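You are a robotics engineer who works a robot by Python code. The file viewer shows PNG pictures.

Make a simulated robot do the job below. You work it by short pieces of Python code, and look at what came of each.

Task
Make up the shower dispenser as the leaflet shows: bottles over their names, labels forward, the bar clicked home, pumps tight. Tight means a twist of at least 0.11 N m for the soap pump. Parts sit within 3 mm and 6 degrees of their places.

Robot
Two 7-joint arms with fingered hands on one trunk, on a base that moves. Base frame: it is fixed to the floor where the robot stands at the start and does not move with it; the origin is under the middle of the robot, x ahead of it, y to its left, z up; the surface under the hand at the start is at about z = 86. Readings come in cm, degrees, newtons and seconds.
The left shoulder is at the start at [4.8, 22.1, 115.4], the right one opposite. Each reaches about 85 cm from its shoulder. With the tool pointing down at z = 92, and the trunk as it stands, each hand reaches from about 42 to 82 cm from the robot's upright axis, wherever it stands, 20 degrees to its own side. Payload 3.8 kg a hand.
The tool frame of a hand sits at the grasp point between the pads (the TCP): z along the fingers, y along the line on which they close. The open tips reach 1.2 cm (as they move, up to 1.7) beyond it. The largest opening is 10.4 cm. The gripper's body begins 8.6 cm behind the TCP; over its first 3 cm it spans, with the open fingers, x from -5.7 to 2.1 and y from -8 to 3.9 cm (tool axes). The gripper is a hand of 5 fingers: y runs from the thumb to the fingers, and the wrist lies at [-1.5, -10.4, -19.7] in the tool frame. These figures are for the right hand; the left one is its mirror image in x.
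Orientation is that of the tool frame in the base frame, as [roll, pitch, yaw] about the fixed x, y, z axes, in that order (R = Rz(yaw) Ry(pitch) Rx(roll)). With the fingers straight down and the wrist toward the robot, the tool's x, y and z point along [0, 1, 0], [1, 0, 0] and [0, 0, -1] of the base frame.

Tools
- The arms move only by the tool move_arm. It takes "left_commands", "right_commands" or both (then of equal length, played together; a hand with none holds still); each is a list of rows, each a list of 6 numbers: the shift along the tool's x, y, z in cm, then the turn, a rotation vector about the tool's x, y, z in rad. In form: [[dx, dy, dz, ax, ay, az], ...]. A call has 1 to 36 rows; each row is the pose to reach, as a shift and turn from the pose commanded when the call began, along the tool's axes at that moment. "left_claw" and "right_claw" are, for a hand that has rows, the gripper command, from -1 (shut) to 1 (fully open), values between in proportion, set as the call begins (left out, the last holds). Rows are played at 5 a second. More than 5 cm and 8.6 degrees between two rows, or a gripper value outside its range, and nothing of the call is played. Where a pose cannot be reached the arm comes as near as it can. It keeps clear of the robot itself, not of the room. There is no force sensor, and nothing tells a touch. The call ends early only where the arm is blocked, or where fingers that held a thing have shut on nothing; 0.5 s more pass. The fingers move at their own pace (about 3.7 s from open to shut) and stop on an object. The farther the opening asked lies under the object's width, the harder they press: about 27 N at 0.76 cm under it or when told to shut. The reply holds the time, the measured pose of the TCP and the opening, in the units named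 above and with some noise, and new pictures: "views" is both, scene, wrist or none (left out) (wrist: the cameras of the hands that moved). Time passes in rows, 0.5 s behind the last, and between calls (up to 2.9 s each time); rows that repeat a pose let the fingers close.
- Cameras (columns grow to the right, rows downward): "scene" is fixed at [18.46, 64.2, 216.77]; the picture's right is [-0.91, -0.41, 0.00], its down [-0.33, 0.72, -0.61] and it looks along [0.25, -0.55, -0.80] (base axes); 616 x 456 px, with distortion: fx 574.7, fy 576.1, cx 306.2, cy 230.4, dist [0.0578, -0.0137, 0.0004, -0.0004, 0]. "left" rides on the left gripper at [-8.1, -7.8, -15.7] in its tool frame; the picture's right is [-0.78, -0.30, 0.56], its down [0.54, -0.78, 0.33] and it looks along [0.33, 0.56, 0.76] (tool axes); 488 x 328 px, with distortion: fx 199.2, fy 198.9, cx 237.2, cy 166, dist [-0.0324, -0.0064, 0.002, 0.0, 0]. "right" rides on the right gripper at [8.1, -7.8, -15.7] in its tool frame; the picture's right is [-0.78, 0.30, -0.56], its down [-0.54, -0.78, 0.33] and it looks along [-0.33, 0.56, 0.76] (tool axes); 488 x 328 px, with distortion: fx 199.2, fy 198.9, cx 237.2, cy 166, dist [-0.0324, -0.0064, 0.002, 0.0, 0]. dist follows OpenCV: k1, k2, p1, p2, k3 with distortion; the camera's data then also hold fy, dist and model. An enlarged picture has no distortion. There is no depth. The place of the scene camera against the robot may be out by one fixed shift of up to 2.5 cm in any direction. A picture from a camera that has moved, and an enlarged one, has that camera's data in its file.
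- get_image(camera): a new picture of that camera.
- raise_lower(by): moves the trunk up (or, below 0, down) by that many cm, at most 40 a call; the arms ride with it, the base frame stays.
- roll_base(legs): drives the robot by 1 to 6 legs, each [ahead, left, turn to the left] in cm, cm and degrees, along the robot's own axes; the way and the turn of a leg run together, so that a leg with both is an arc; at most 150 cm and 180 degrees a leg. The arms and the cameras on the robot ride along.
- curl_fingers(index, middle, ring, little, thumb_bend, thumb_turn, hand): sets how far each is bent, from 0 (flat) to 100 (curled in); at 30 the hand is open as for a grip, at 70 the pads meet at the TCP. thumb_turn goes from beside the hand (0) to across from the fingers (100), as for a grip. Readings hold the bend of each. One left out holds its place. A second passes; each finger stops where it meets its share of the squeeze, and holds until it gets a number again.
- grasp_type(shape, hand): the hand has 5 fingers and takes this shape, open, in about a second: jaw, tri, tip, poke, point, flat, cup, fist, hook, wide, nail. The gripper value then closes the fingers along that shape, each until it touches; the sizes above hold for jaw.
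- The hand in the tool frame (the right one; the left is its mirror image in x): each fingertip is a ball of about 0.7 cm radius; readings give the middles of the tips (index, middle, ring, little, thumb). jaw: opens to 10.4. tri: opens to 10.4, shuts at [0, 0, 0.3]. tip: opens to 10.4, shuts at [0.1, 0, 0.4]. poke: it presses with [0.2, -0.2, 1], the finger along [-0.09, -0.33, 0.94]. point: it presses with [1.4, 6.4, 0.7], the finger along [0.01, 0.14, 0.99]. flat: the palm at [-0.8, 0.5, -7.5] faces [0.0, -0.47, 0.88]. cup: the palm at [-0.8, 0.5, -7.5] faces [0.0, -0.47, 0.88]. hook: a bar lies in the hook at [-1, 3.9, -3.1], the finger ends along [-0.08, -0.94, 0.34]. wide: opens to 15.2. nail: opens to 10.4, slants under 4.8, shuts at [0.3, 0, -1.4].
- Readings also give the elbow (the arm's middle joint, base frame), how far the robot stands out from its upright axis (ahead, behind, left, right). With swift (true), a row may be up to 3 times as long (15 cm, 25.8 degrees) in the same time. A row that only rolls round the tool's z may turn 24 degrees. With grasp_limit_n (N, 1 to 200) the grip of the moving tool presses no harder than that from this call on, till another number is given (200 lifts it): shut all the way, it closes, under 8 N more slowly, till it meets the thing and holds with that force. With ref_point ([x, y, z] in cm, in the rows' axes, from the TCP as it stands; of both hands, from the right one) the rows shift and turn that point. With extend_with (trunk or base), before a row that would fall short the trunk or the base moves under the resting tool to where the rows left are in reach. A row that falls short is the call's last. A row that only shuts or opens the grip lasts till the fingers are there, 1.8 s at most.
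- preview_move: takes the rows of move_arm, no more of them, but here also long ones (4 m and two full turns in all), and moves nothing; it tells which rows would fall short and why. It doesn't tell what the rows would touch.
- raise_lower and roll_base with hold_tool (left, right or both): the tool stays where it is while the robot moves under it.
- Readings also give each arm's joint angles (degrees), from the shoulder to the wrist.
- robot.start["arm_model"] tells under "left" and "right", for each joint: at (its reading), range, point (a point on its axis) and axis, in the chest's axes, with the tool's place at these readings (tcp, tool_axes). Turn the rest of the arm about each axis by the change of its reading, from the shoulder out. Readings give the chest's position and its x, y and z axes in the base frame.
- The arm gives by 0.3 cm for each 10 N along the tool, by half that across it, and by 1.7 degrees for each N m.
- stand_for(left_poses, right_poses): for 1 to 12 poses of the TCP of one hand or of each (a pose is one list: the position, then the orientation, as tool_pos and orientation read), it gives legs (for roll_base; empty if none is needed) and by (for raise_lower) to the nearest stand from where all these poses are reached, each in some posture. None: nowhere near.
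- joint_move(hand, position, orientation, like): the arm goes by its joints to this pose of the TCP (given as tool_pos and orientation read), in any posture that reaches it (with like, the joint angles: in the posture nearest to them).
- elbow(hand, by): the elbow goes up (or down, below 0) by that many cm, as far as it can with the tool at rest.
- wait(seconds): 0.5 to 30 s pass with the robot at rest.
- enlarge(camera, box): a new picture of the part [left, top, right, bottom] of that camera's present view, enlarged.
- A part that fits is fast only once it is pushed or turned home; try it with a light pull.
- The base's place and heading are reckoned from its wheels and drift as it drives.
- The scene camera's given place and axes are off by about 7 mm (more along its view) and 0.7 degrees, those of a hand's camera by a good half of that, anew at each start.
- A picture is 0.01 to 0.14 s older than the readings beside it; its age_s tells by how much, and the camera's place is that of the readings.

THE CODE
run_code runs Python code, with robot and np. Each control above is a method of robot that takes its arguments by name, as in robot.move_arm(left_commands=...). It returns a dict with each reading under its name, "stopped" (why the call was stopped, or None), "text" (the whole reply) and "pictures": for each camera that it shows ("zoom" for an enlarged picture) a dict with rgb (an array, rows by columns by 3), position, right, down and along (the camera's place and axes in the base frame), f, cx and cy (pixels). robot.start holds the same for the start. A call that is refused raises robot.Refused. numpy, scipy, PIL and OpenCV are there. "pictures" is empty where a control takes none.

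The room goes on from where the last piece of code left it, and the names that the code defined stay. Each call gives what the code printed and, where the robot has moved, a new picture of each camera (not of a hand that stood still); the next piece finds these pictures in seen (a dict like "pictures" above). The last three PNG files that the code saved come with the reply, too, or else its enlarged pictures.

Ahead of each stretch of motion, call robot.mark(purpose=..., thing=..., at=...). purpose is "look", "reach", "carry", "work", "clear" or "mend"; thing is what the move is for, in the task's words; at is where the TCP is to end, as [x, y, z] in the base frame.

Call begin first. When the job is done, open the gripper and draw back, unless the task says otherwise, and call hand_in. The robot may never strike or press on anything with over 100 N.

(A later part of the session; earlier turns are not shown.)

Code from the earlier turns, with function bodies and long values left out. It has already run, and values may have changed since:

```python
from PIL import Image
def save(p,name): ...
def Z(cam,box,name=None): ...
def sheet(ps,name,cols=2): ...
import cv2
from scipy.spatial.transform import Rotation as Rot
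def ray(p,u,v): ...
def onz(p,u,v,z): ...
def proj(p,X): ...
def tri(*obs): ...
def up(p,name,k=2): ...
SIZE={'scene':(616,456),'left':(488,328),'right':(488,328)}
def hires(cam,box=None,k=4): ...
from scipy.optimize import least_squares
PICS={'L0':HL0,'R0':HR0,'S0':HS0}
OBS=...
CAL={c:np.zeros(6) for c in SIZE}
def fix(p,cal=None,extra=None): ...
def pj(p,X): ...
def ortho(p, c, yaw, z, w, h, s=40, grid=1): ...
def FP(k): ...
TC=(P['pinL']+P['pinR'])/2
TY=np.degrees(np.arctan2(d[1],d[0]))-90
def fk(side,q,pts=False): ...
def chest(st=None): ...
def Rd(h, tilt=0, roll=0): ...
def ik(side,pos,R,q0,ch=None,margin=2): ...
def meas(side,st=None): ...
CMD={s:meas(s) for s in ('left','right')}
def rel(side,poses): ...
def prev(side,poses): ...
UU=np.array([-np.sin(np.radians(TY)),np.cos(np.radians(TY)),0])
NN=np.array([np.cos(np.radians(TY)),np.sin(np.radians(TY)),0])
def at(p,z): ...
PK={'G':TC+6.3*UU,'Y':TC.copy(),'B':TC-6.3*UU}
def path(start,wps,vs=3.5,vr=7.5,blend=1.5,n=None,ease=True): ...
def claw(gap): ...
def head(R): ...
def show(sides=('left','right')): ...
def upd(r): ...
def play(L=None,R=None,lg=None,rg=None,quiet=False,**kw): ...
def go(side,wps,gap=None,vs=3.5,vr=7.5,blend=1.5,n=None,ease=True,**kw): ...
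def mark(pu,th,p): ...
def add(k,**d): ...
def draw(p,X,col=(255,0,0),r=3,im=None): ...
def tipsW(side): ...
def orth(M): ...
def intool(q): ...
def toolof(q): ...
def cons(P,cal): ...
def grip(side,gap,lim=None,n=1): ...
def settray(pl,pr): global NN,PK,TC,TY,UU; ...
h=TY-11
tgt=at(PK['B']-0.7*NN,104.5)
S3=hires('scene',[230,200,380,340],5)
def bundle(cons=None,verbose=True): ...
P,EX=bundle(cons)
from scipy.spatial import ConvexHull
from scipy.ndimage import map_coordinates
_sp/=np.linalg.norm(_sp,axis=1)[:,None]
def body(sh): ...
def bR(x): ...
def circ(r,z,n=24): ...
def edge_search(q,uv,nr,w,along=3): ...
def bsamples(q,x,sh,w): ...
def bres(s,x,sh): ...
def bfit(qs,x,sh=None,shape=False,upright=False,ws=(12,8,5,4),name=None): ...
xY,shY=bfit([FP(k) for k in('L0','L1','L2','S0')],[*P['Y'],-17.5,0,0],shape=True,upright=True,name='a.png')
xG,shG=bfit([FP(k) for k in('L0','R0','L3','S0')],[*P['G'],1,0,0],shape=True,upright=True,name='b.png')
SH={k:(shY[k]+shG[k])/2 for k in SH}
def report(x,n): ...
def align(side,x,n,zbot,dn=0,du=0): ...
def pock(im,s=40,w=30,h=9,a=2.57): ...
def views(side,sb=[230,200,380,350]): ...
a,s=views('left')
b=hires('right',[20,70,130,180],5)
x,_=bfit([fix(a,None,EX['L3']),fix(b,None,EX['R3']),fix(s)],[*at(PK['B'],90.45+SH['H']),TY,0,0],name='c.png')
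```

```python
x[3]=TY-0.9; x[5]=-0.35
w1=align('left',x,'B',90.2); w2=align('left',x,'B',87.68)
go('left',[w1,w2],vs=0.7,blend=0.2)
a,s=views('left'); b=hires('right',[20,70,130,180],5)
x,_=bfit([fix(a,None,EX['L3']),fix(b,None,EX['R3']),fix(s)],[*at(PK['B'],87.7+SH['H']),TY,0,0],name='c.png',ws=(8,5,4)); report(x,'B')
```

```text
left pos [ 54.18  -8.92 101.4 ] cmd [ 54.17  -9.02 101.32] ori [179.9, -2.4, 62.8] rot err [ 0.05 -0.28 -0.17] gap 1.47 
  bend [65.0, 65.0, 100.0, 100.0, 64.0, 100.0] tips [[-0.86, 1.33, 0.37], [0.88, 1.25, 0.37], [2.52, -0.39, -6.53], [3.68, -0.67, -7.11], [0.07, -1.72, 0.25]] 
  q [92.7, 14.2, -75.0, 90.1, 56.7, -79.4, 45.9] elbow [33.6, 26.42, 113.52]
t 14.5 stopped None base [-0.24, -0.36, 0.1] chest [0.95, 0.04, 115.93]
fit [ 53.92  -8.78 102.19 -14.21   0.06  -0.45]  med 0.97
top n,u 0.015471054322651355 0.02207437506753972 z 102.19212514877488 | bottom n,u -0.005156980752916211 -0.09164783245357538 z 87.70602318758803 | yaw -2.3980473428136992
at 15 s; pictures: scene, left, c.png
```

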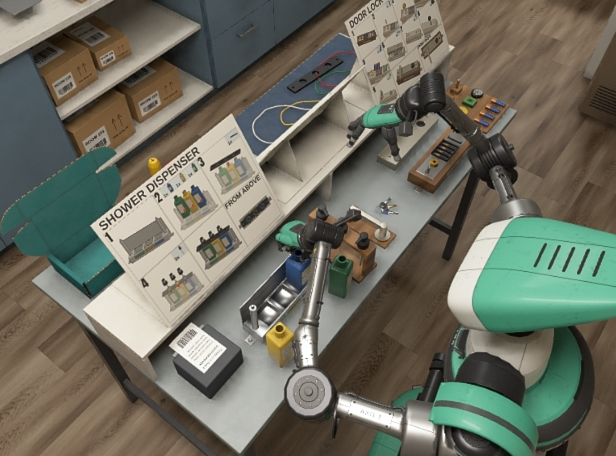

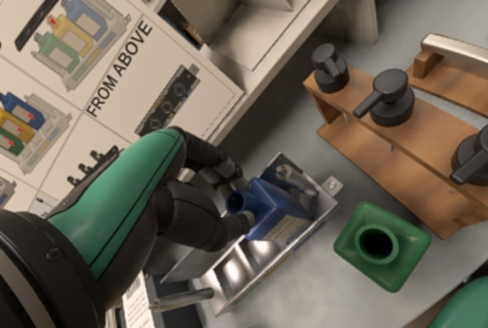

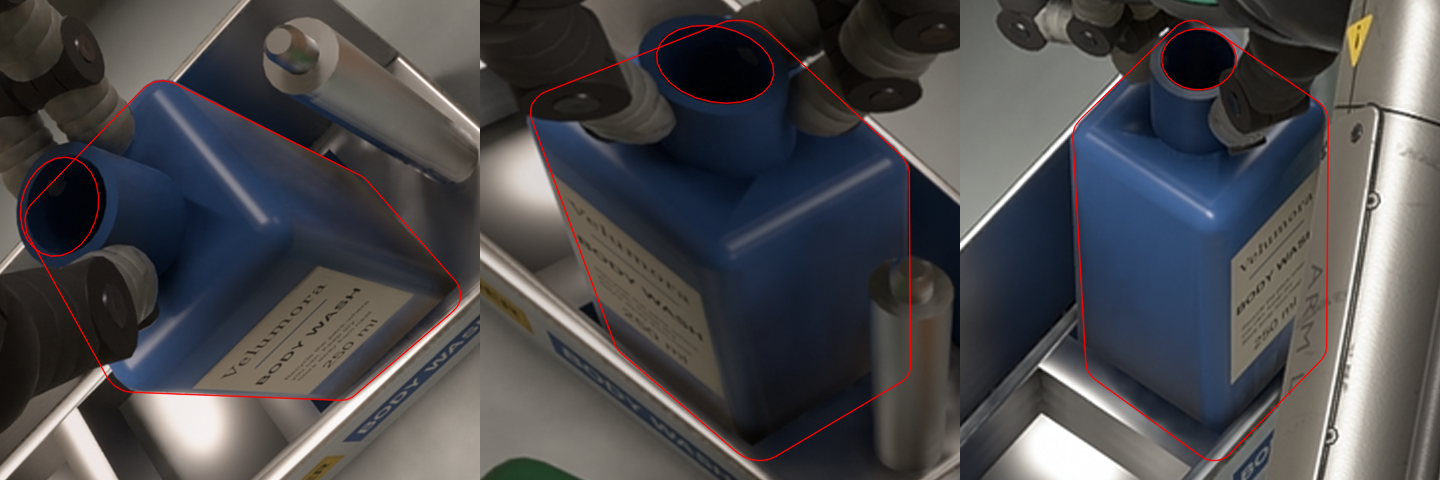

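```python
mark('clear','blue body wash bottle',CMD['left'][0]+[0,0,5])
grip('left',4.4)
hY=-15; pY=at(xY,100.25)+0.2*Rd(hY)[:,1]+[-0.03,-0.05,0]
mark('reach','yellow conditioner bottle',pY)
p,R=CMD['left']
go('left',[(at(p,107),R),(at(pY,106.5),Rd(hY)),(pY,Rd(hY))],vs=3,blend=1.5)
a,s=views('left',[230,220,380,380]); b=hires('right',[20,70,130,180],5)
xB,_=bfit([fix(b,None,EX['R3']),fix(s)],[*at(PK['B'],87.7+SH['H']),TY,0,0],name='c.png',ws=(8,5,4),upright=True); report(xB,'B')
save(a,'a.png'); print(toolof(a)[0],xY)
```

```text
left pos [ 54.16  -8.93 101.43] cmd [ 54.17  -9.02 101.32] ori [179.9, -2.4, 62.8] rot err [ 0.05 -0.28 -0.17] gap 4.39 
  bend [53.0, 53.0, 95.0, 97.0, 52.0, 100.0] tips [[-0.86, 2.86, 0.41], [0.89, 2.91, 0.42], [2.47, -0.68, -5.6], [3.56, -0.77, -6.34], [0.02, -2.99, 0.29]] 
  q [92.7, 14.2, -75.0, 90.1, 56.8, -79.4, 45.9] elbow [33.6, 26.42, 113.52]
t 16.2 stopped None base [-0.24, -0.36, 0.1] chest [0.95, 0.04, 115.93]
left pos [ 49.26  11.09 100.44] cmd [ 49.16  10.95 100.25] ori [-179.9, -0.1, 75.0] rot err [0.12 0.07 0.  ] gap 4.43 
  bend [53.0, 53.0, 95.0, 96.0, 52.0, 100.0] tips [[-0.86, 2.86, 0.41], [0.89, 2.91, 0.42], [2.47, -0.68, -5.6], [3.51, -0.81, -6.23], [0.02, -2.99, 0.29]] 
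  q [84.9, 52.2, -67.8, 121.4, 60.5, -81.0, 51.1] elbow [24.42, 43.53, 111.83]
t 19.2 stopped None base [-0.24, -0.36, 0.1] chest [0.95, 0.05, 115.93]
fit [ 53.9   -8.78 102.13 -12.     0.     0.  ]  med 0.45
top n,u -0.005351712666450046 0.01693630037275636 z 102.12688116702955 | bottom n,u -0.0055836361537688825 0.017303713560133275 z 87.64031814823745 | yaw -0.1953854037207634
[ 49.2   11.22 100.43] [ 49.    11.05 101.02 -17.98   0.    -0.  ]
at 19 s; pictures: scene, left, c.png, a.png
```

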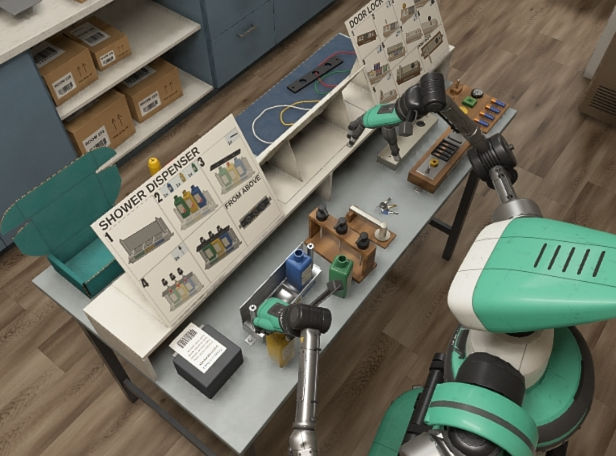

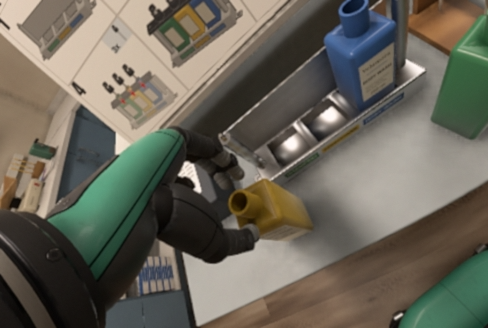

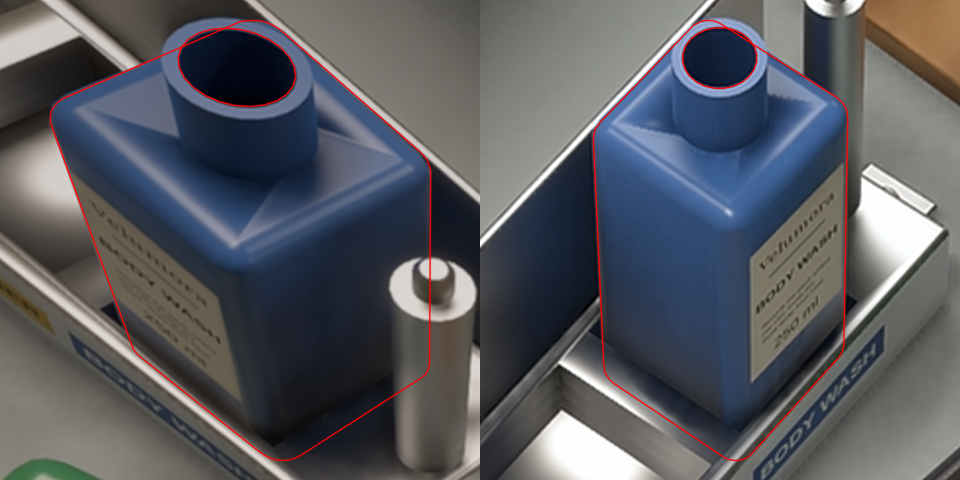

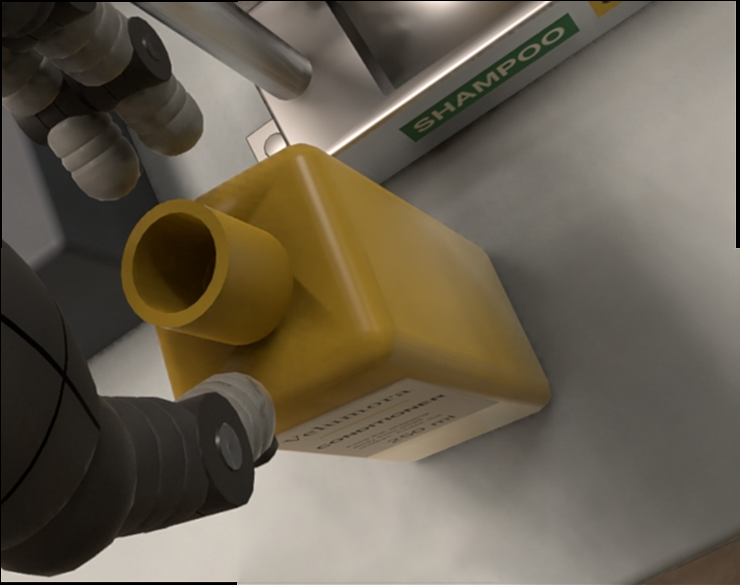

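```python
grip('left',0,15)
a,s=views('left',[230,220,380,380])
x,_=bfit([fix(a),fix(s)],xY,name='b.png',ws=(10,8,5,4))
w=align('left',x,'Y',90.6); p,R=CMD['left']
mark('carry','yellow conditioner bottle',at(PK['Y'],101.4))
go('left',[(at(p,103.5),R),(at(w[0]-6.5*NN+1*UU,105.2),w[1]),(at(w[0]-3*NN,105),w[1]),(w[0]-0.1*NN,w[1])],vs=2.2,blend=1.5)
a,s=views('left'); b=hires('right',[0,30,120,150],5)
x,_=bfit([fix(a,None,EX['L3']),fix(b,None,EX['R3']),fix(s)],[*at(PK['Y'],90.6+SH['H']),TY,0,0],name='c.png',ws=(16,12,8,5,4)); report(x,'Y')
```

```text
left pos [ 49.27  11.06 100.46] cmd [ 49.16  10.95 100.25] ori [-179.9, -0.1, 75.0] rot err [0.12 0.07 0.  ] gap 1.65 
  bend [65.0, 66.0, 99.0, 100.0, 63.0, 100.0] tips [[-0.86, 1.47, 0.29], [0.87, 1.19, 0.39], [2.45, -0.69, -6.05], [3.59, -0.74, -6.74], [-0.09, -1.8, 0.34]] 
  q [84.9, 52.2, -67.8, 121.4, 60.5, -81.0, 51.1] elbow [24.79, 43.47, 112.08]
t 21.4 stopped None base [-0.24, -0.36, 0.1] chest [0.95, 0.05, 115.93]
fit [ 48.95  11.02 100.93 -14.16   0.07  -0.42]  med 0.86
left pos [ 55.05  -2.65 104.47] cmd [ 55.33  -2.59 104.41] ori [179.9, -0.6, 77.1] rot err [ 0.17 -0.07 -0.25] gap 1.43 
  bend [65.0, 66.0, 100.0, 100.0, 63.0, 100.0] tips [[-0.88, 1.42, 0.42], [0.87, 1.19, 0.39], [2.41, -0.38, -6.57], [3.65, -0.66, -7.13], [0.03, -1.77, 0.29]] 
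  q [94.6, 21.4, -72.3, 94.6, 56.8, -86.8, 55.6] elbow [33.03, 30.15, 114.61]
t 24.2 stopped None base [-0.24, -0.36, 0.1] chest [0.95, 0.04, 115.95]
fit [ 55.07  -2.64 105.17 -16.46   1.88   0.28]  med 1.27
top n,u -0.12303631006339565 -0.11389479466287031 z 105.17130198237972 | bottom n,u -0.5901298911727707 -0.004140834110625387 z 90.69268720261417 | yaw -4.650161902682989
at 24 s; pictures: scene, left, b.png, c.png
```

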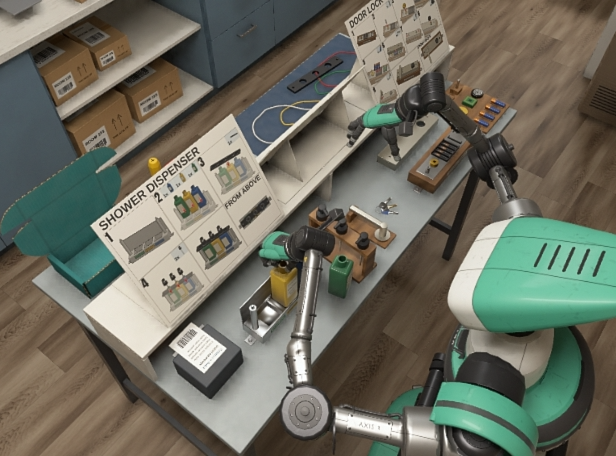

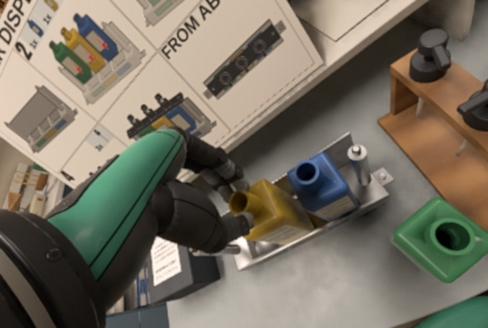

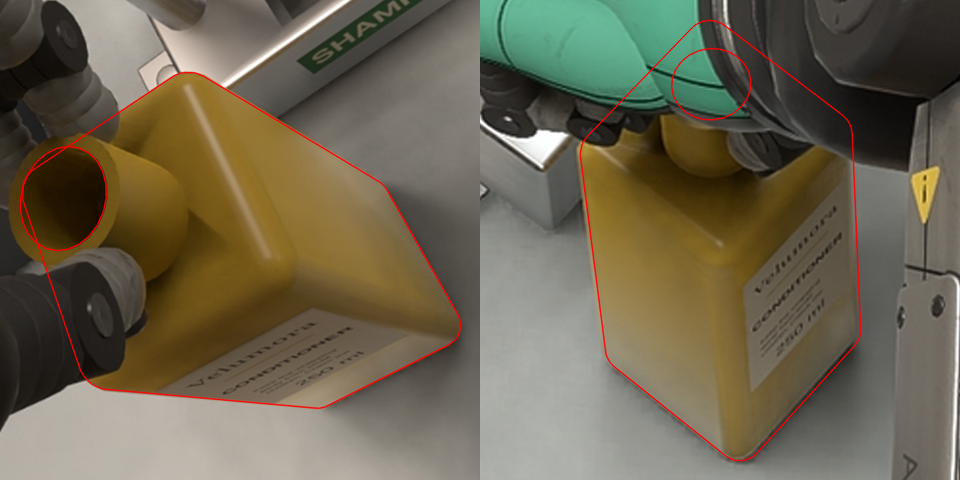

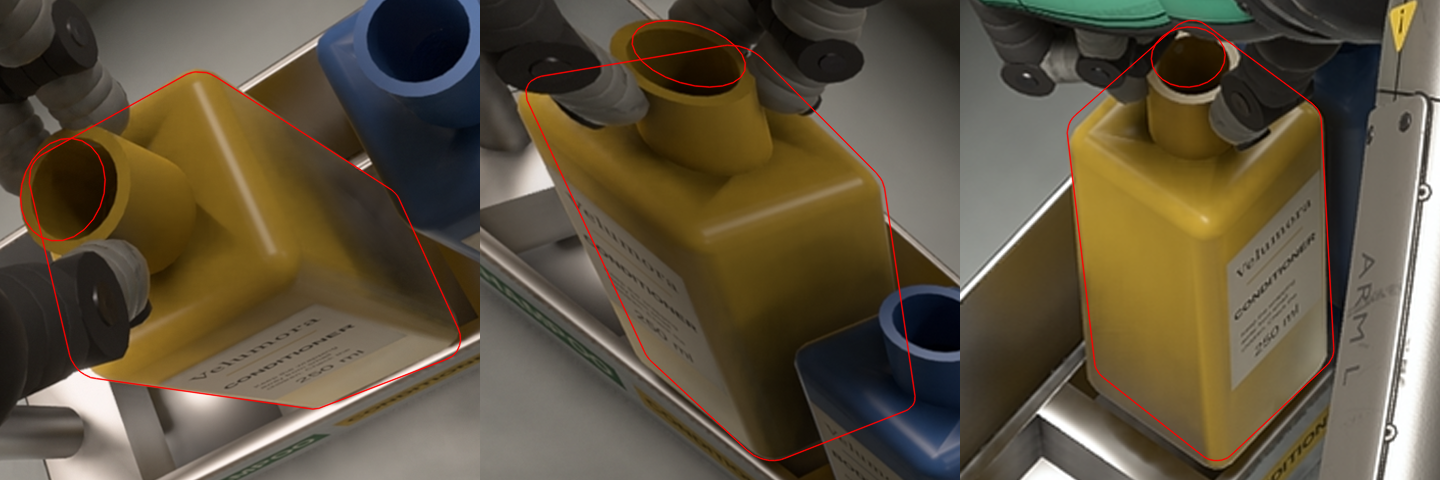

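```python
qs=[fix(a,None,EX['L3']),fix(b,None,EX['R3']),fix(s)]
print(toolof(a)[0],b['position']-PICS['R3']['position'])
for st in ([54.9,-2.5,105.1,TY,3,0],[54.9,-2.5,105.1,TY+3,2,0],[54.8,-2.5,105.1,TY,1.5,0]):
    x,_=bfit(qs,st,ws=(10,8,5,4)); report(x,'Y')
x,_=bfit(qs,x,name='c.png',ws=(8,5,4)); report(x,'Y')
x2,_=bfit(qs[1:],x,name='b.png',ws=(8,5,4)); report(x2,'Y')
sheet([pock(ortho(q,TC,TY,z,30,9,grid=0)) for q,z in ((qs[0],90),(qs[1],90),(qs[2],90))],'a.png',1)
```

```text
[ 55.33  -2.5  104.5 ] [0.   0.01 0.04]
fit [ 55.03  -2.57 104.9  -12.31   2.91   0.61]  med 1.18
top n,u -0.17101140080442456 -0.05958446599928171 z 104.89566648155485 | bottom n,u -0.905634259062006 0.10004825096686337 z 90.4286227290111 | yaw -0.5004994581900917
fit [ 54.9   -2.59 104.96 -11.9    1.24   1.51]  med 0.44
top n,u -0.2897402172704296 -0.10662739729642183 z 104.96264924414477 | bottom n,u -0.6034268442886067 0.27466750627389397 z 90.48450284404379 | yaw -0.08737300619479527
fit [ 54.9   -2.6  104.96 -11.83   1.24   1.5 ]  med 0.44
top n,u -0.29023497661086256 -0.1082558193591651 z 104.95653665206207 | bottom n,u -0.6045501642137312 0.27062612506586337 z 90.4783405378617 | yaw -0.018121743644300636
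fit [ 54.9   -2.6  104.96 -11.88   1.23   1.52]  med 0.43
top n,u -0.29162571263236525 -0.10857621654314117 z 104.95818463247599 | bottom n,u -0.603152205878159 0.2752692072711584 z 90.4800589864941 | yaw -0.07054438317975986
fit [ 54.9   -2.6  104.97 -11.89   1.17   1.61]  med 0.47
top n,u -0.2956572313091002 -0.11381298308314683 z 104.96822804769862 | bottom n,u -0.5907550601887281 0.2931154743797736 z 90.4903886098504 | yaw -0.08084399069483972
at 24 s; pictures: c.png, b.png, a.png
```

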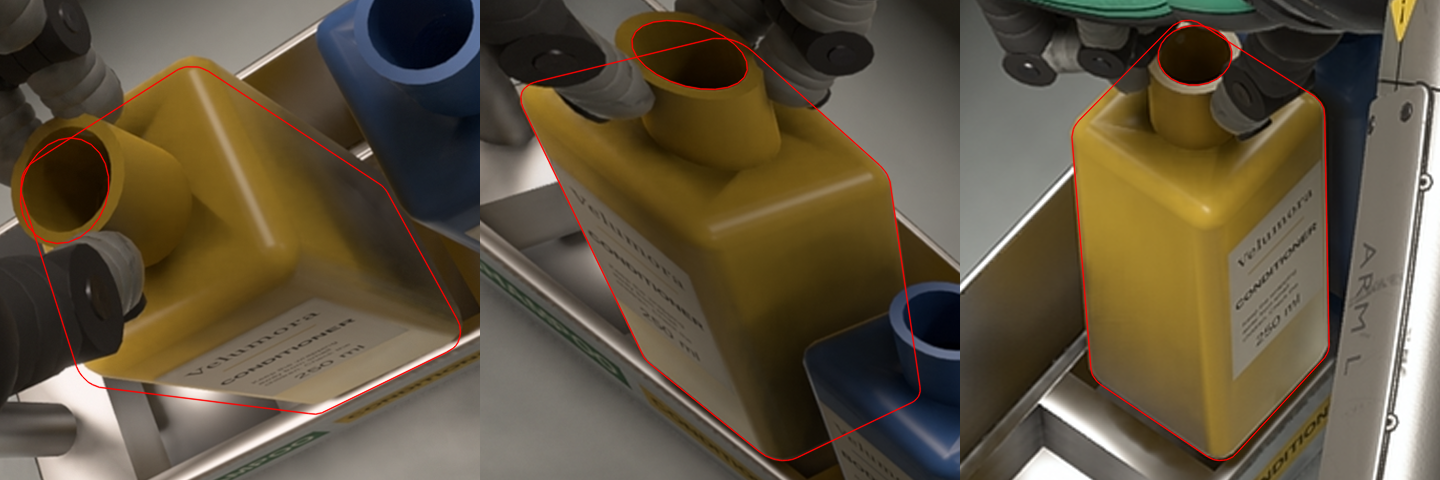

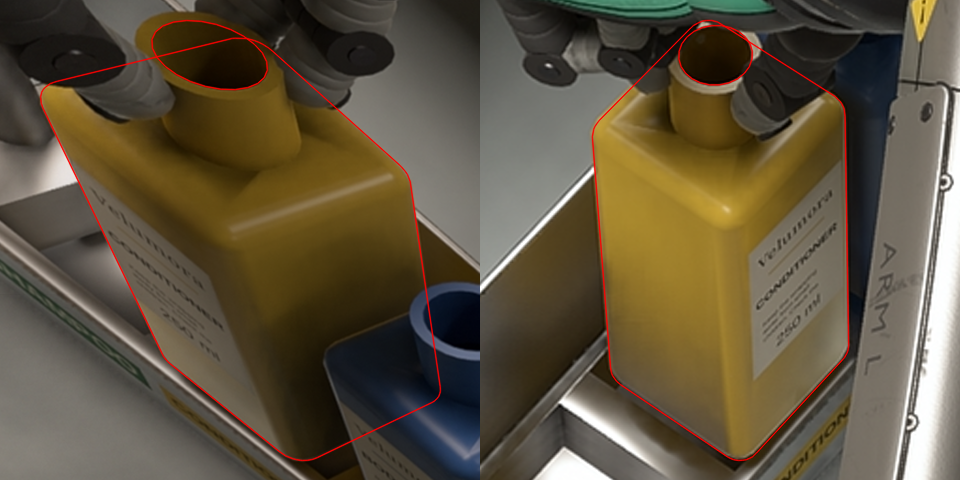

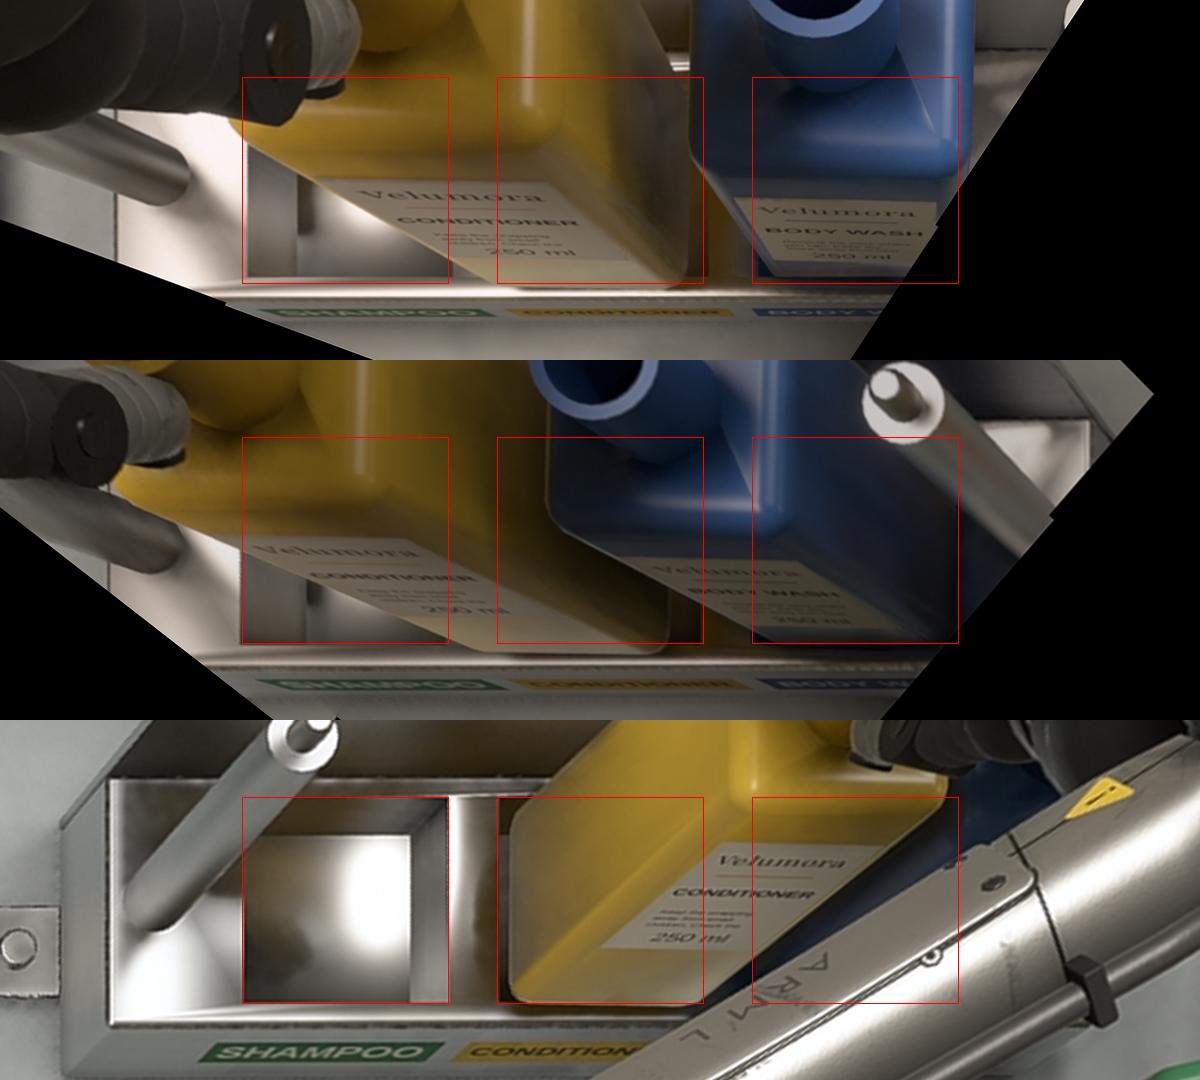

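```python
go('left',[align('left',x2,'Y',90.3)],n=2)
a,s=views('left'); b=hires('right',[0,30,120,150],5)
x,_=bfit([fix(b,None,EX['R3']),fix(s)],[*at(PK['Y'],90.3+SH['H']),TY,0,0],name='c.png',ws=(10,8,5,4)); report(x,'Y')
```

```text
left pos [ 55.52  -2.54 104.34] cmd [ 55.65  -2.55 104.23] ori [178.8, 0.9, 77.3] rot err [ 0.28 -0.   -0.14] gap 1.43 
  bend [65.0, 66.0, 100.0, 100.0, 63.0, 100.0] tips [[-0.88, 1.42, 0.42], [0.87, 1.19, 0.39], [2.41, -0.38, -6.57], [3.65, -0.66, -7.13], [0.03, -1.77, 0.29]] 
  q [93.8, 22.4, -71.9, 95.5, 56.1, -85.2, 56.2] elbow [32.99, 30.63, 114.79]
t 24.9 stopped None base [-0.24, -0.36, 0.1] chest [0.95, 0.06, 115.95]
fit [ 55.22  -2.63 104.94 -12.66   0.02   0.58]  med 0.45
top n,u 0.022352645649892287 -0.07509309977494091 z 104.93950119704128 | bottom n,u 0.020417952028020363 0.07226650138389851 z 90.45368780285722 | yaw -0.8564803405153025
at 25 s; pictures: scene, left, c.png
```

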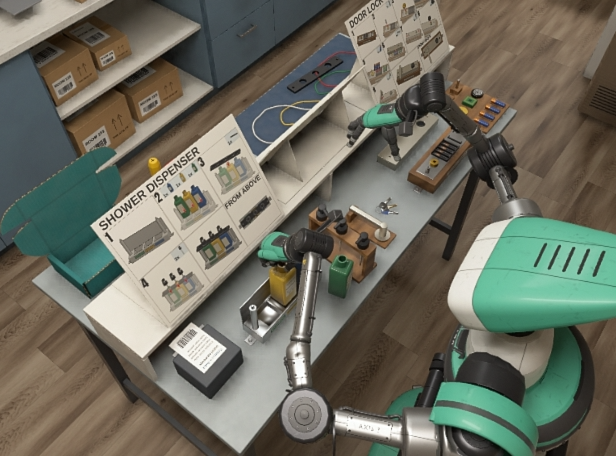

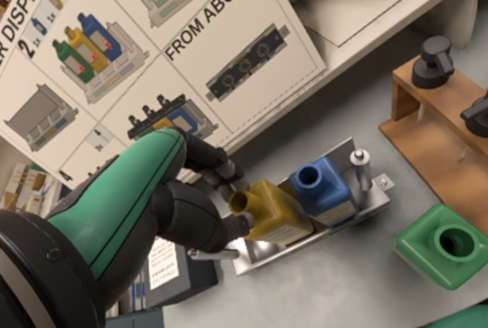

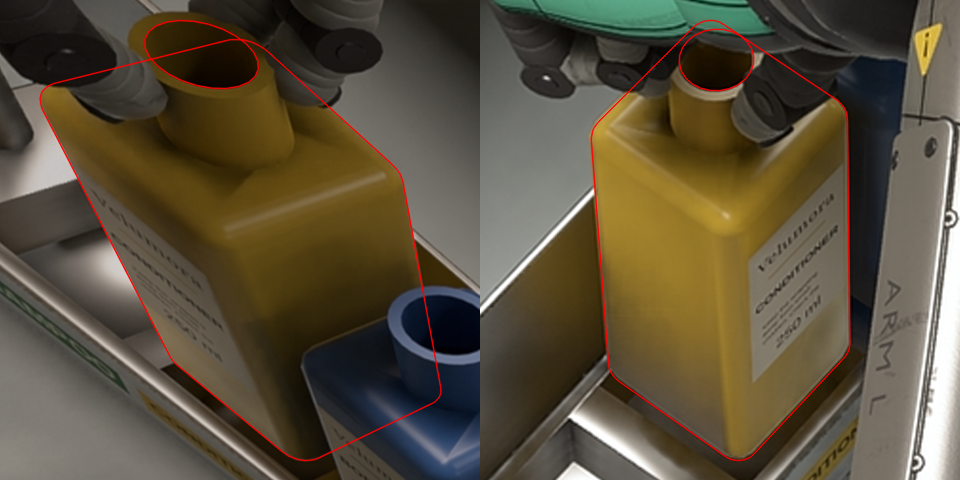

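```python
x[3]=TY-0.5
go('left',[align('left',x,'Y',90.2),align('left',x,'Y',87.62)],vs=0.7,blend=0.2)
a,s=views('left'); b=hires('right',[0,30,120,150],5)
x,_=bfit([fix(b,None,EX['R3']),fix(s)],[*at(PK['Y'],87.65+SH['H']),TY,0,0],name='c.png',ws=(8,5,4)); report(x,'Y')
print(prev('left',[([54,0,108],Rd(-12)),([46,27,116],Rd(0))]))
print(prev('right',[(at(xG,107),Rd(25)),(at(xG,100.3),Rd(25)),(at(xG,105),Rd(25)),(at(PK['G']-7*NN,105),Rd(12)),(at(PK['G'],105),Rd(12)),(at(PK['G'],101),Rd(12))]))
```

```text
left pos [ 55.45  -2.56 101.61] cmd [ 55.64  -2.48 101.4 ] ori [178.7, 1.8, 77.8] rot err [-0.05 -0.01 -0.14] gap 1.52 
  bend [65.0, 67.0, 100.0, 100.0, 63.0, 100.0] tips [[-0.95, 1.26, 0.37], [0.87, 1.19, 0.39], [2.41, -0.38, -6.57], [3.65, -0.66, -7.13], [0.03, -1.77, 0.29]] 
  q [90.7, 23.5, -73.0, 96.8, 53.5, -83.0, 58.0] elbow [32.59, 31.23, 112.66]
t 26.5 stopped None base [-0.24, -0.36, 0.1] chest [0.92, 0.04, 115.96]
fit [ 55.3   -2.46 102.13 -11.23   0.58  -1.08]  med 0.51
top n,u 0.06614887732307716 0.10229463074407587 z 102.1254220380016 | bottom n,u -0.07768503932855132 -0.17192517354453044 z 87.642168826462 | yaw 0.5830843719658727
every row is in reach
left fingertips at the last pose, as now bent (base frame): [[47.2, 26.1, 115.6], [47.1, 27.9, 115.6], [45.5, 29.5, 122.6], [45.3, 30.7, 123.1], [44.1, 27.0, 115.7]]
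right hand would fall short: row 4, 5, 6 (row 4: the arm would meet the other arm; short by 8.1 cm and 5.0 degrees; the last pose is in reach with the trunk moved by -15.0 cm; with extend_with the robot looks for a place from which the rows are in reach)
right fingertips at the last pose, as now bent (base frame): [[62.1, 5.6, 100.7], [62.6, 3.9, 100.6], [62.9, 2.3, 101.0], [63.1, 0.7, 102.9], [50.8, 2.5, 100.8]]
at 26 s; pictures: scene, left, c.png
```

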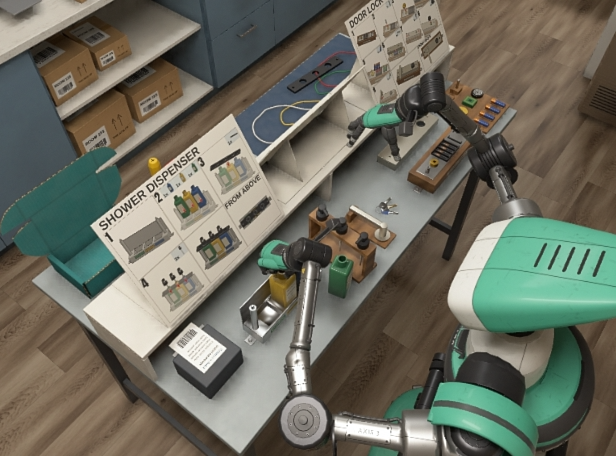

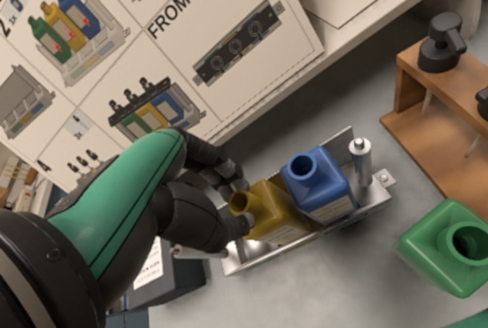

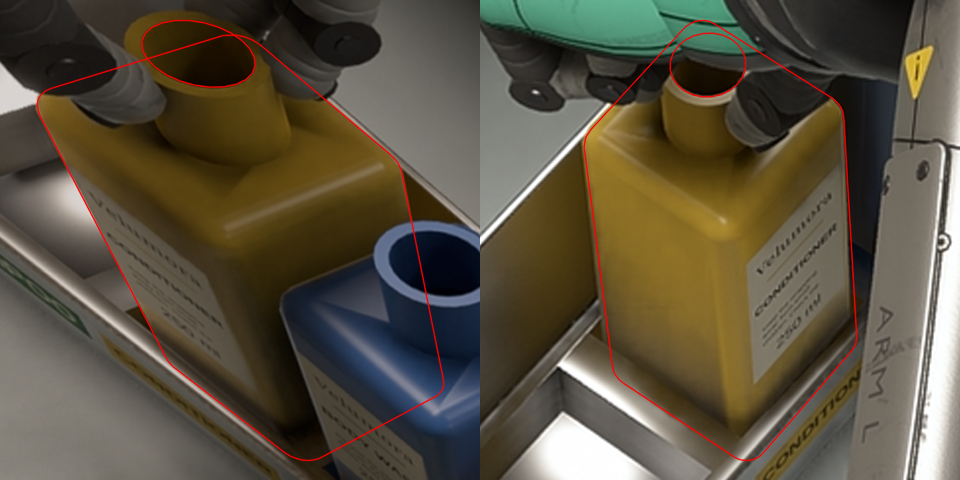

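```python
mark('clear','yellow conditioner bottle',[54,28,117])
grip('left',4.4)
hG=25; pG=at(xG,100.25)+0.2*Rd(hG)[:,1]
mark('reach','green shampoo bottle',pG)
upd(robot.grasp_type(shape='tri',hand='right'))
p,R=CMD['left']
Lp=path(CMD['left'],[(at(p,107),R),([54,28,117],Rd(-15))],vs=3,n=16)
Rp=path(CMD['right'],[(at(pG,109),Rd(hG)),(at(pG,104),Rd(hG))],vs=3,n=16)
play(L=Lp,R=Rp,rg=4.4)
PICS['L4']=hires('left',[230,40,488,260],4); PICS['R4']=hires('right',[0,20,330,290],4); s=hires('scene',[230,200,380,350],5)
print(toolof(PICS['R4'])[0],toolof(PICS['L4'])[0])
def marked(k,name):
    q=FP(k); im=q['rgb'].copy(); H,W=im.shape[:2]
    for n,X in P.items():
        u,v=pj(q,X)[0]
        if 0<u<W and 0<v<H and (X-q['position'])@q['along']>0: print(k,n,round(u),round(v),end='; ')
    print(); Image.fromarray(im).save(name)
marked('L4','a.png'); marked('R4','b.png'); save(s,'c.png')
```

```text
left pos [ 55.54  -2.38 101.61] cmd [ 55.64  -2.48 101.4 ] ori [178.8, 1.7, 77.8] rot err [ 0.07  0.06 -0.14] gap 4.35 
  bend [53.0, 53.0, 95.0, 96.0, 53.0, 100.0] tips [[-0.9, 2.89, 0.37], [0.82, 2.89, 0.43], [2.43, -0.65, -5.65], [3.69, -0.89, -6.15], [0.0, -3.01, 0.34]] 
  q [90.7, 23.5, -73.1, 96.8, 53.4, -82.9, 58.0] elbow [32.59, 31.23, 112.66]
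t 28.1 stopped None base [-0.24, -0.36, 0.1] chest [0.94, 0.04, 115.95]
left pos [ 53.8   27.92 117.07] cmd [ 54.  28. 117.] ori [179.8, 0.2, 75.1] rot err [-0.24 -0.14  0.1 ] gap 4.35 
  bend [53.0, 53.0, 95.0, 96.0, 53.0, 100.0] tips [[-0.9, 2.89, 0.37], [0.82, 2.89, 0.43], [2.43, -0.65, -5.65], [3.69, -0.89, -6.15], [0.0, -3.01, 0.34]] 
  q [98.6, 60.2, -54.8, 96.7, 81.5, -90.8, 18.9] elbow [21.49, 45.96, 117.33]
right pos [ 44.23 -12.59 103.97] cmd [ 44.08 -12.48 104.  ] ori [-179.7, 0.2, 115.1] rot err [-0.31  0.19  0.1 ] gap 4.45 
  bend [53.0, 53.0, 95.0, 96.0, 52.0, 100.0] tips [[0.83, 2.97, 0.42], [-0.94, 2.9, 0.44], [-2.49, -0.7, -5.62], [-3.56, -0.79, -6.21], [-0.05, -3.01, 0.27]] 
  q [73.1, 55.4, -47.6, 129.5, -112.0, 87.7, -140.6] elbow [22.48, -45.06, 109.66]
t 32.8 stopped None base [-0.24, -0.36, 0.1] chest [0.94, 0.04, 115.95]
[ 44.29 -12.48 103.92] [ 53.89  27.96 117.03]
L4 pinL 586 402; L4 scrL 552 568; L4 scrR 1184 178; L4 bpL 508 410; L4 Y 766 584; L4 B 415 777; L4 trFL 620 577; L4 lf2 653 36; L4 lf1 367 265; L4 lf0 139 448; L4 lab1 260 687; L4 lab2 392 603; L4 lab3 271 453; L4 rk 1117 15; 
R4 pinL 914 130; R4 pinR 1200 703; R4 scrL 781 324; R4 scrR 1028 838; R4 bpL 940 184; R4 bpR 1211 726; R4 Y 635 48; R4 G 1010 847; R4 trFR 993 830; R4 trFL 745 311; R4 P1 1169 1188; R4 P3 1434 927; R4 lf3 1408 671; R4 lf2 1266 394; R4 lf1 1129 129; R4 shelf 1445 745; R4 lab2 758 63; R4 lab3 972 109; R4 rk 1184 856; R4 P2 1332 1031; R4 rk2 1359 864;
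at 33 s; pictures: scene, right, left, a.png, b.png, c.png
```

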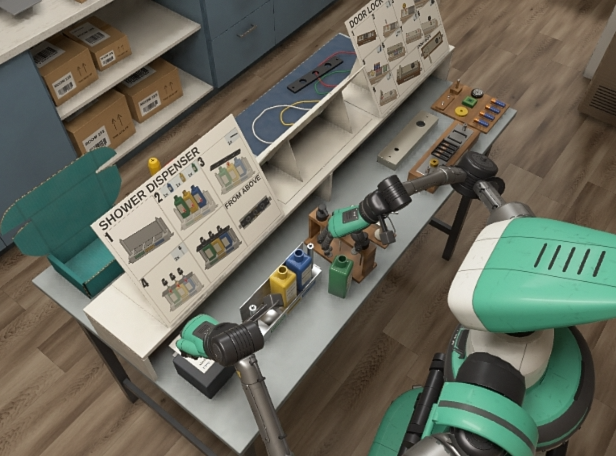

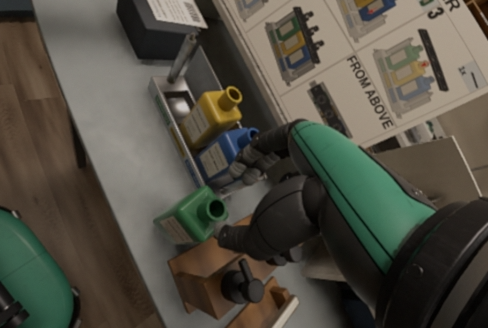

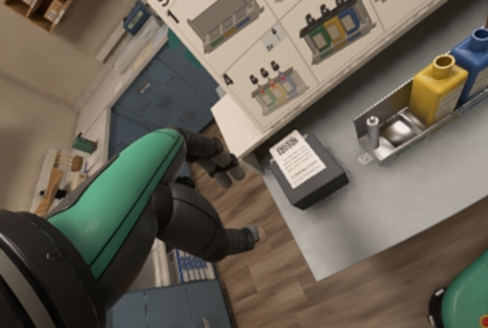

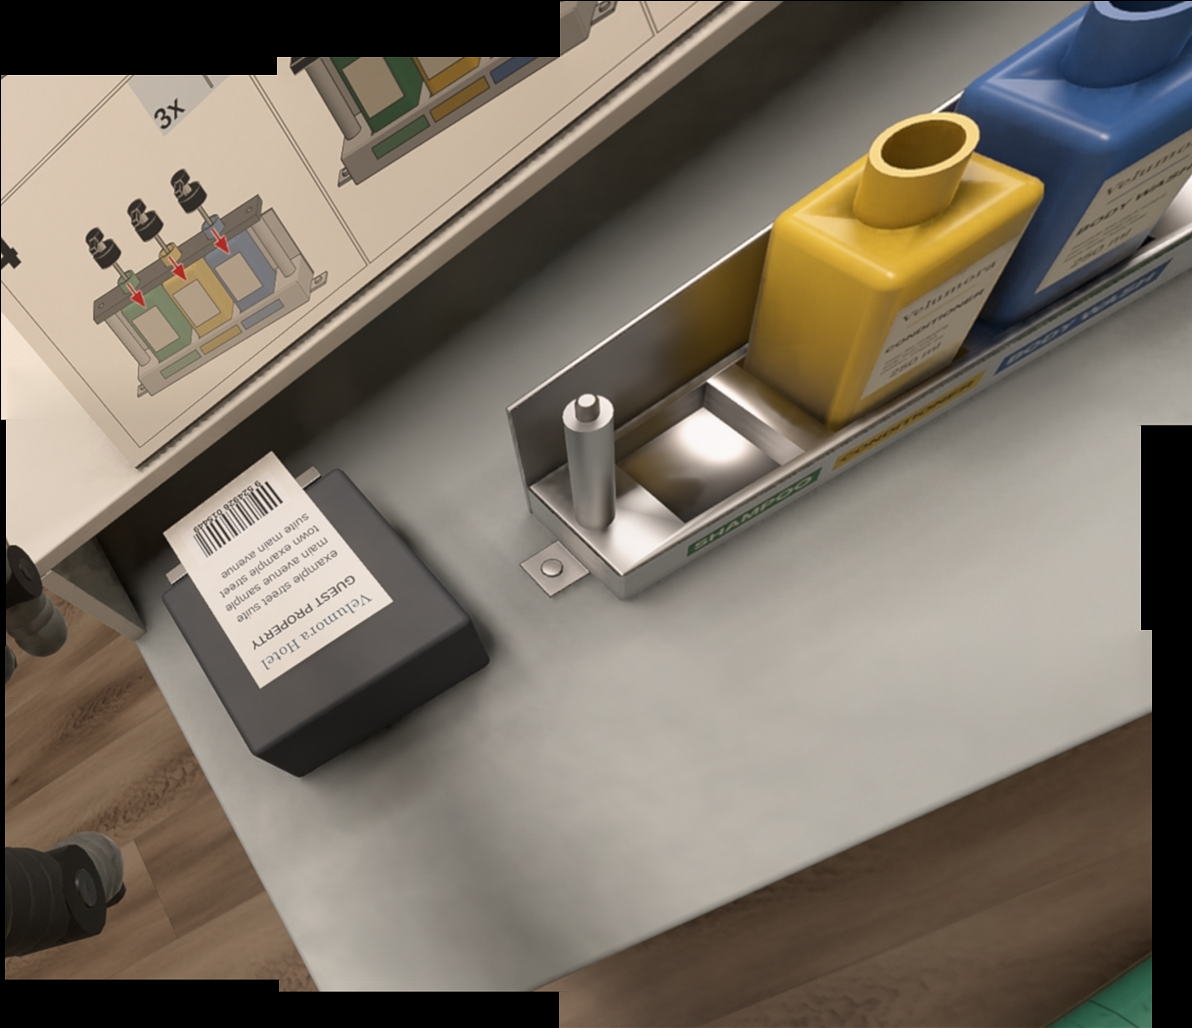

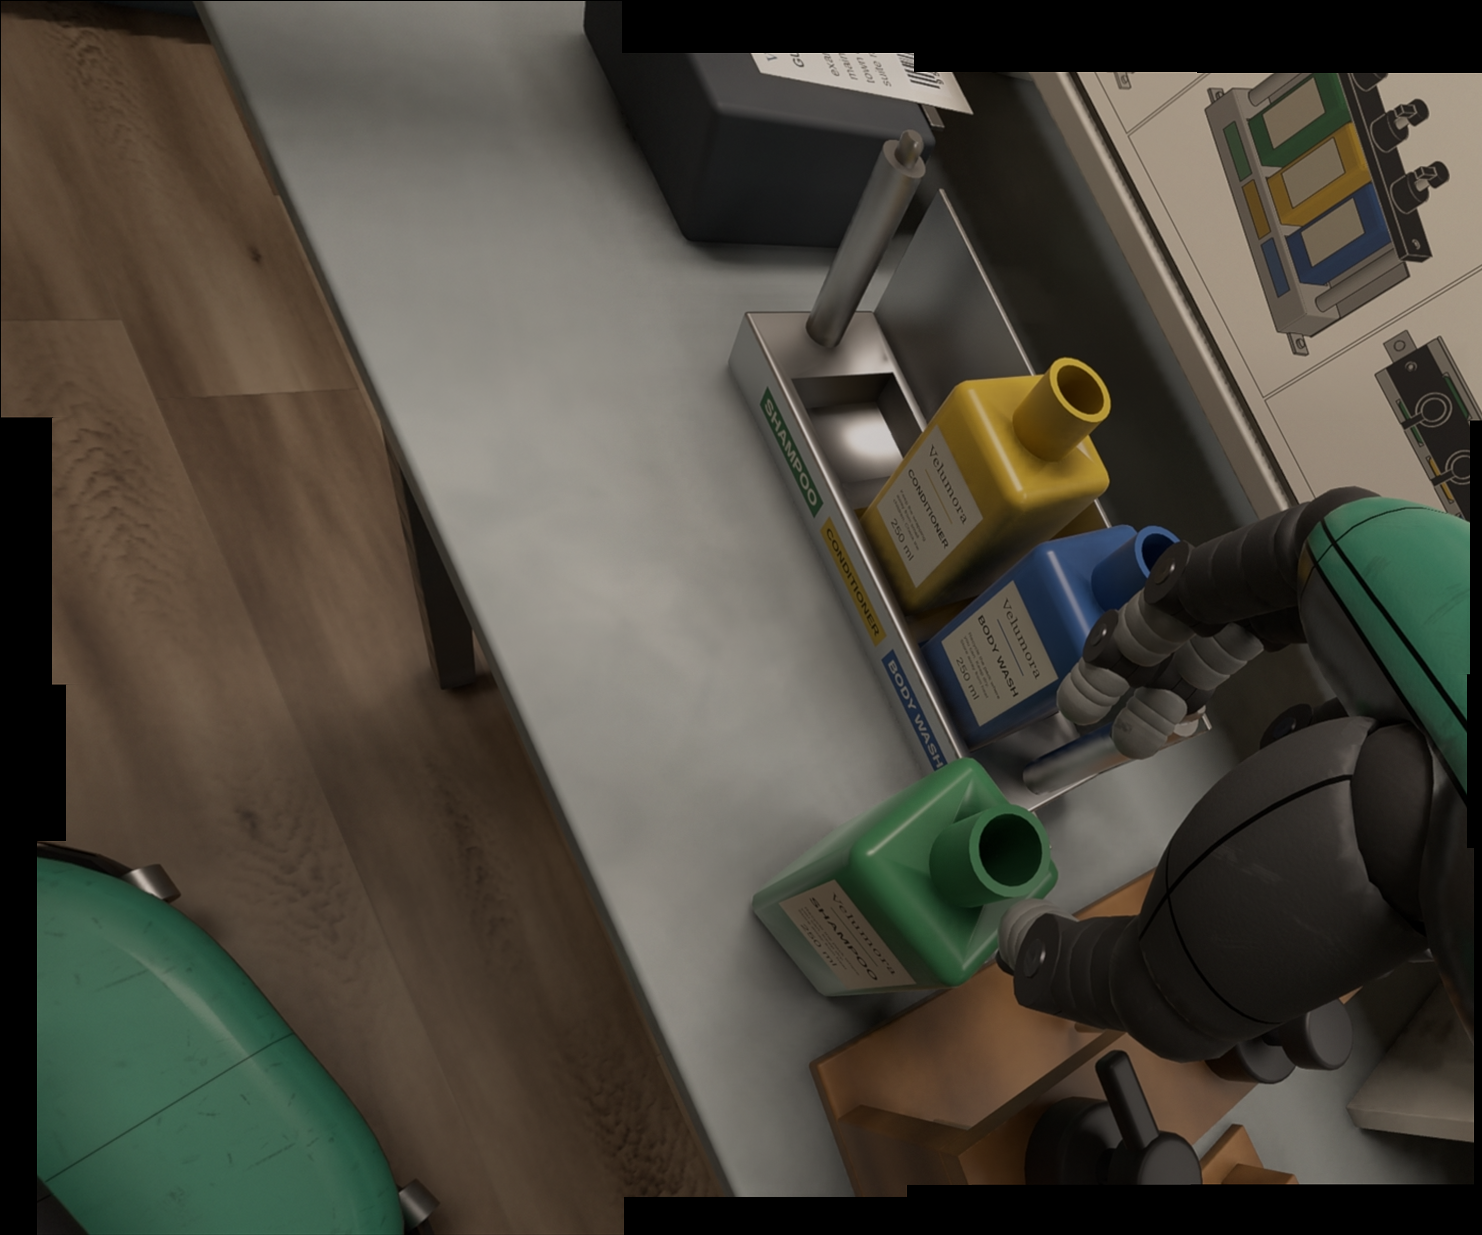

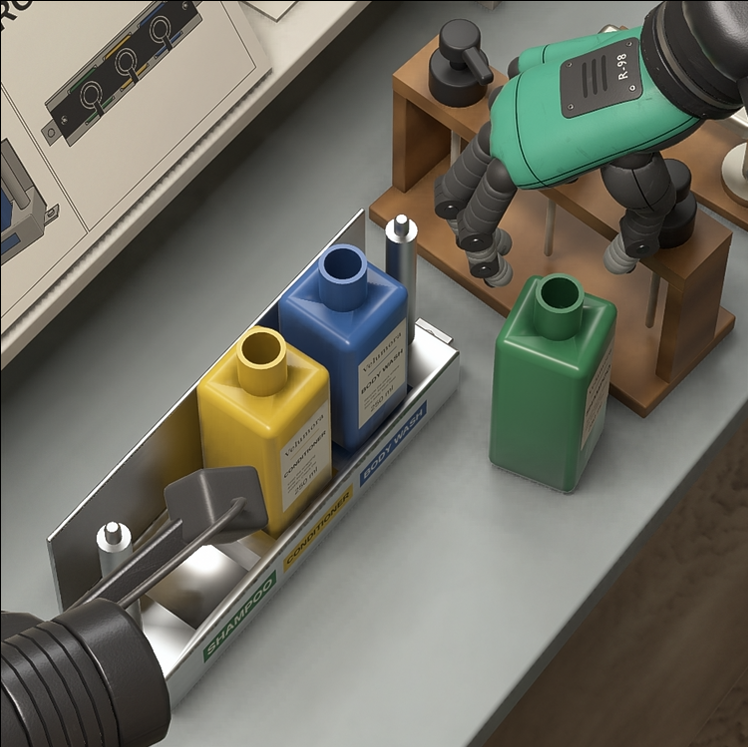

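```python
add('L4',pinL=(587,401),scrL=(552,567),bpL=(509,410),trFL=(621,577),lf2=(655,35),lf1=(369,263),lf0=(140,446),lab1=(261,687),lab2=(392,602),lab3=(271,451))
add('R4',pinL=(913,135),bpL=(941,190),bpR=(1210,728),G=(1010,849),trFL=(747,313),lf2=(1266,400),lf1=(1129,134),lab3=(972,114))
P,EX=bundle(cons,False); settray(P['pinL'],P['pinR'])
def toolfix(q,ex):
    return toolof(fix(q,{q['cam']:np.zeros(6)},ex))
off=CMD['right'][0]-toolfix(PICS['R4'],EX['R4'])[0]; print(off,P['G'])
pG=at(P['G'],100.3)+0.2*Rd(hG)[:,1]+off
go('right',[(pG,Rd(hG))],vs=2,quiet=True)
grip('right',0,15)
a,s=views('right')
x,_=bfit([fix(a,None,EX['R4']),fix(s)],xG,name='b.png',ws=(10,8,5,4))
```

```text
scene [ 1.34 -0.55 -0.92] [-0.03 -0.77 -1.17]
left [ 0.04 -0.03  0.05] [-0.2  -0.22  0.3 ]
right [0.02 0.31 0.57] [-0.23  0.25 -0.2 ]
L0 [-0.05 -0.02  0.06] [ 0.08 -0.02  0.09]
R0 [-0.04  0.01  0.03] [-0.06  0.04  0.02]
L1 [ 0.06 -0.05 -0.05] [0.01 0.01 0.  ]
L2 [-0.06  0.04 -0.01] [-0.06 -0.09 -0.  ]
L3 [ 0.04 -0.05 -0.  ] [ 0.    0.05 -0.01]
R3 [-0.    0.03  0.03] [-0.03 -0.   -0.02]
L4 [-0.01  0.02  0.02] [-0.04 -0.   -0.04]
R4 [ 0.01 -0.04 -0.05] [ 0.07 -0.01 -0.01]
[ 55.22  -2.56 100.54] -11.771866246698977 22.294606473922236 6.382934670959075
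[-0.21 -0.04  0.02] [ 43.9  -12.58 100.88]
right pos [ 43.87 -12.32 100.27] cmd [ 43.87 -12.54 100.32] ori [-179.8, 0.2, 115.1] rot err [-0.27  0.1   0.1 ] gap 1.44 
  bend [68.0, 64.0, 98.0, 99.0, 63.0, 100.0] tips [[0.83, 1.03, 0.37], [-0.92, 1.51, 0.41], [-2.45, -0.66, -6.03], [-3.56, -0.78, -6.65], [0.06, -1.7, 0.31]] 
  q [68.3, 57.6, -50.0, 131.9, -116.7, 83.1, -139.7] elbow [20.91, -45.69, 108.52]
t 36.3 stopped None base [-0.24, -0.36, 0.1] chest [0.94, 0.06, 115.95]
fit [ 43.91 -12.76 100.73  -2.85   0.67   0.21]  med 0.66
at 36 s; pictures: scene, right, b.png
```

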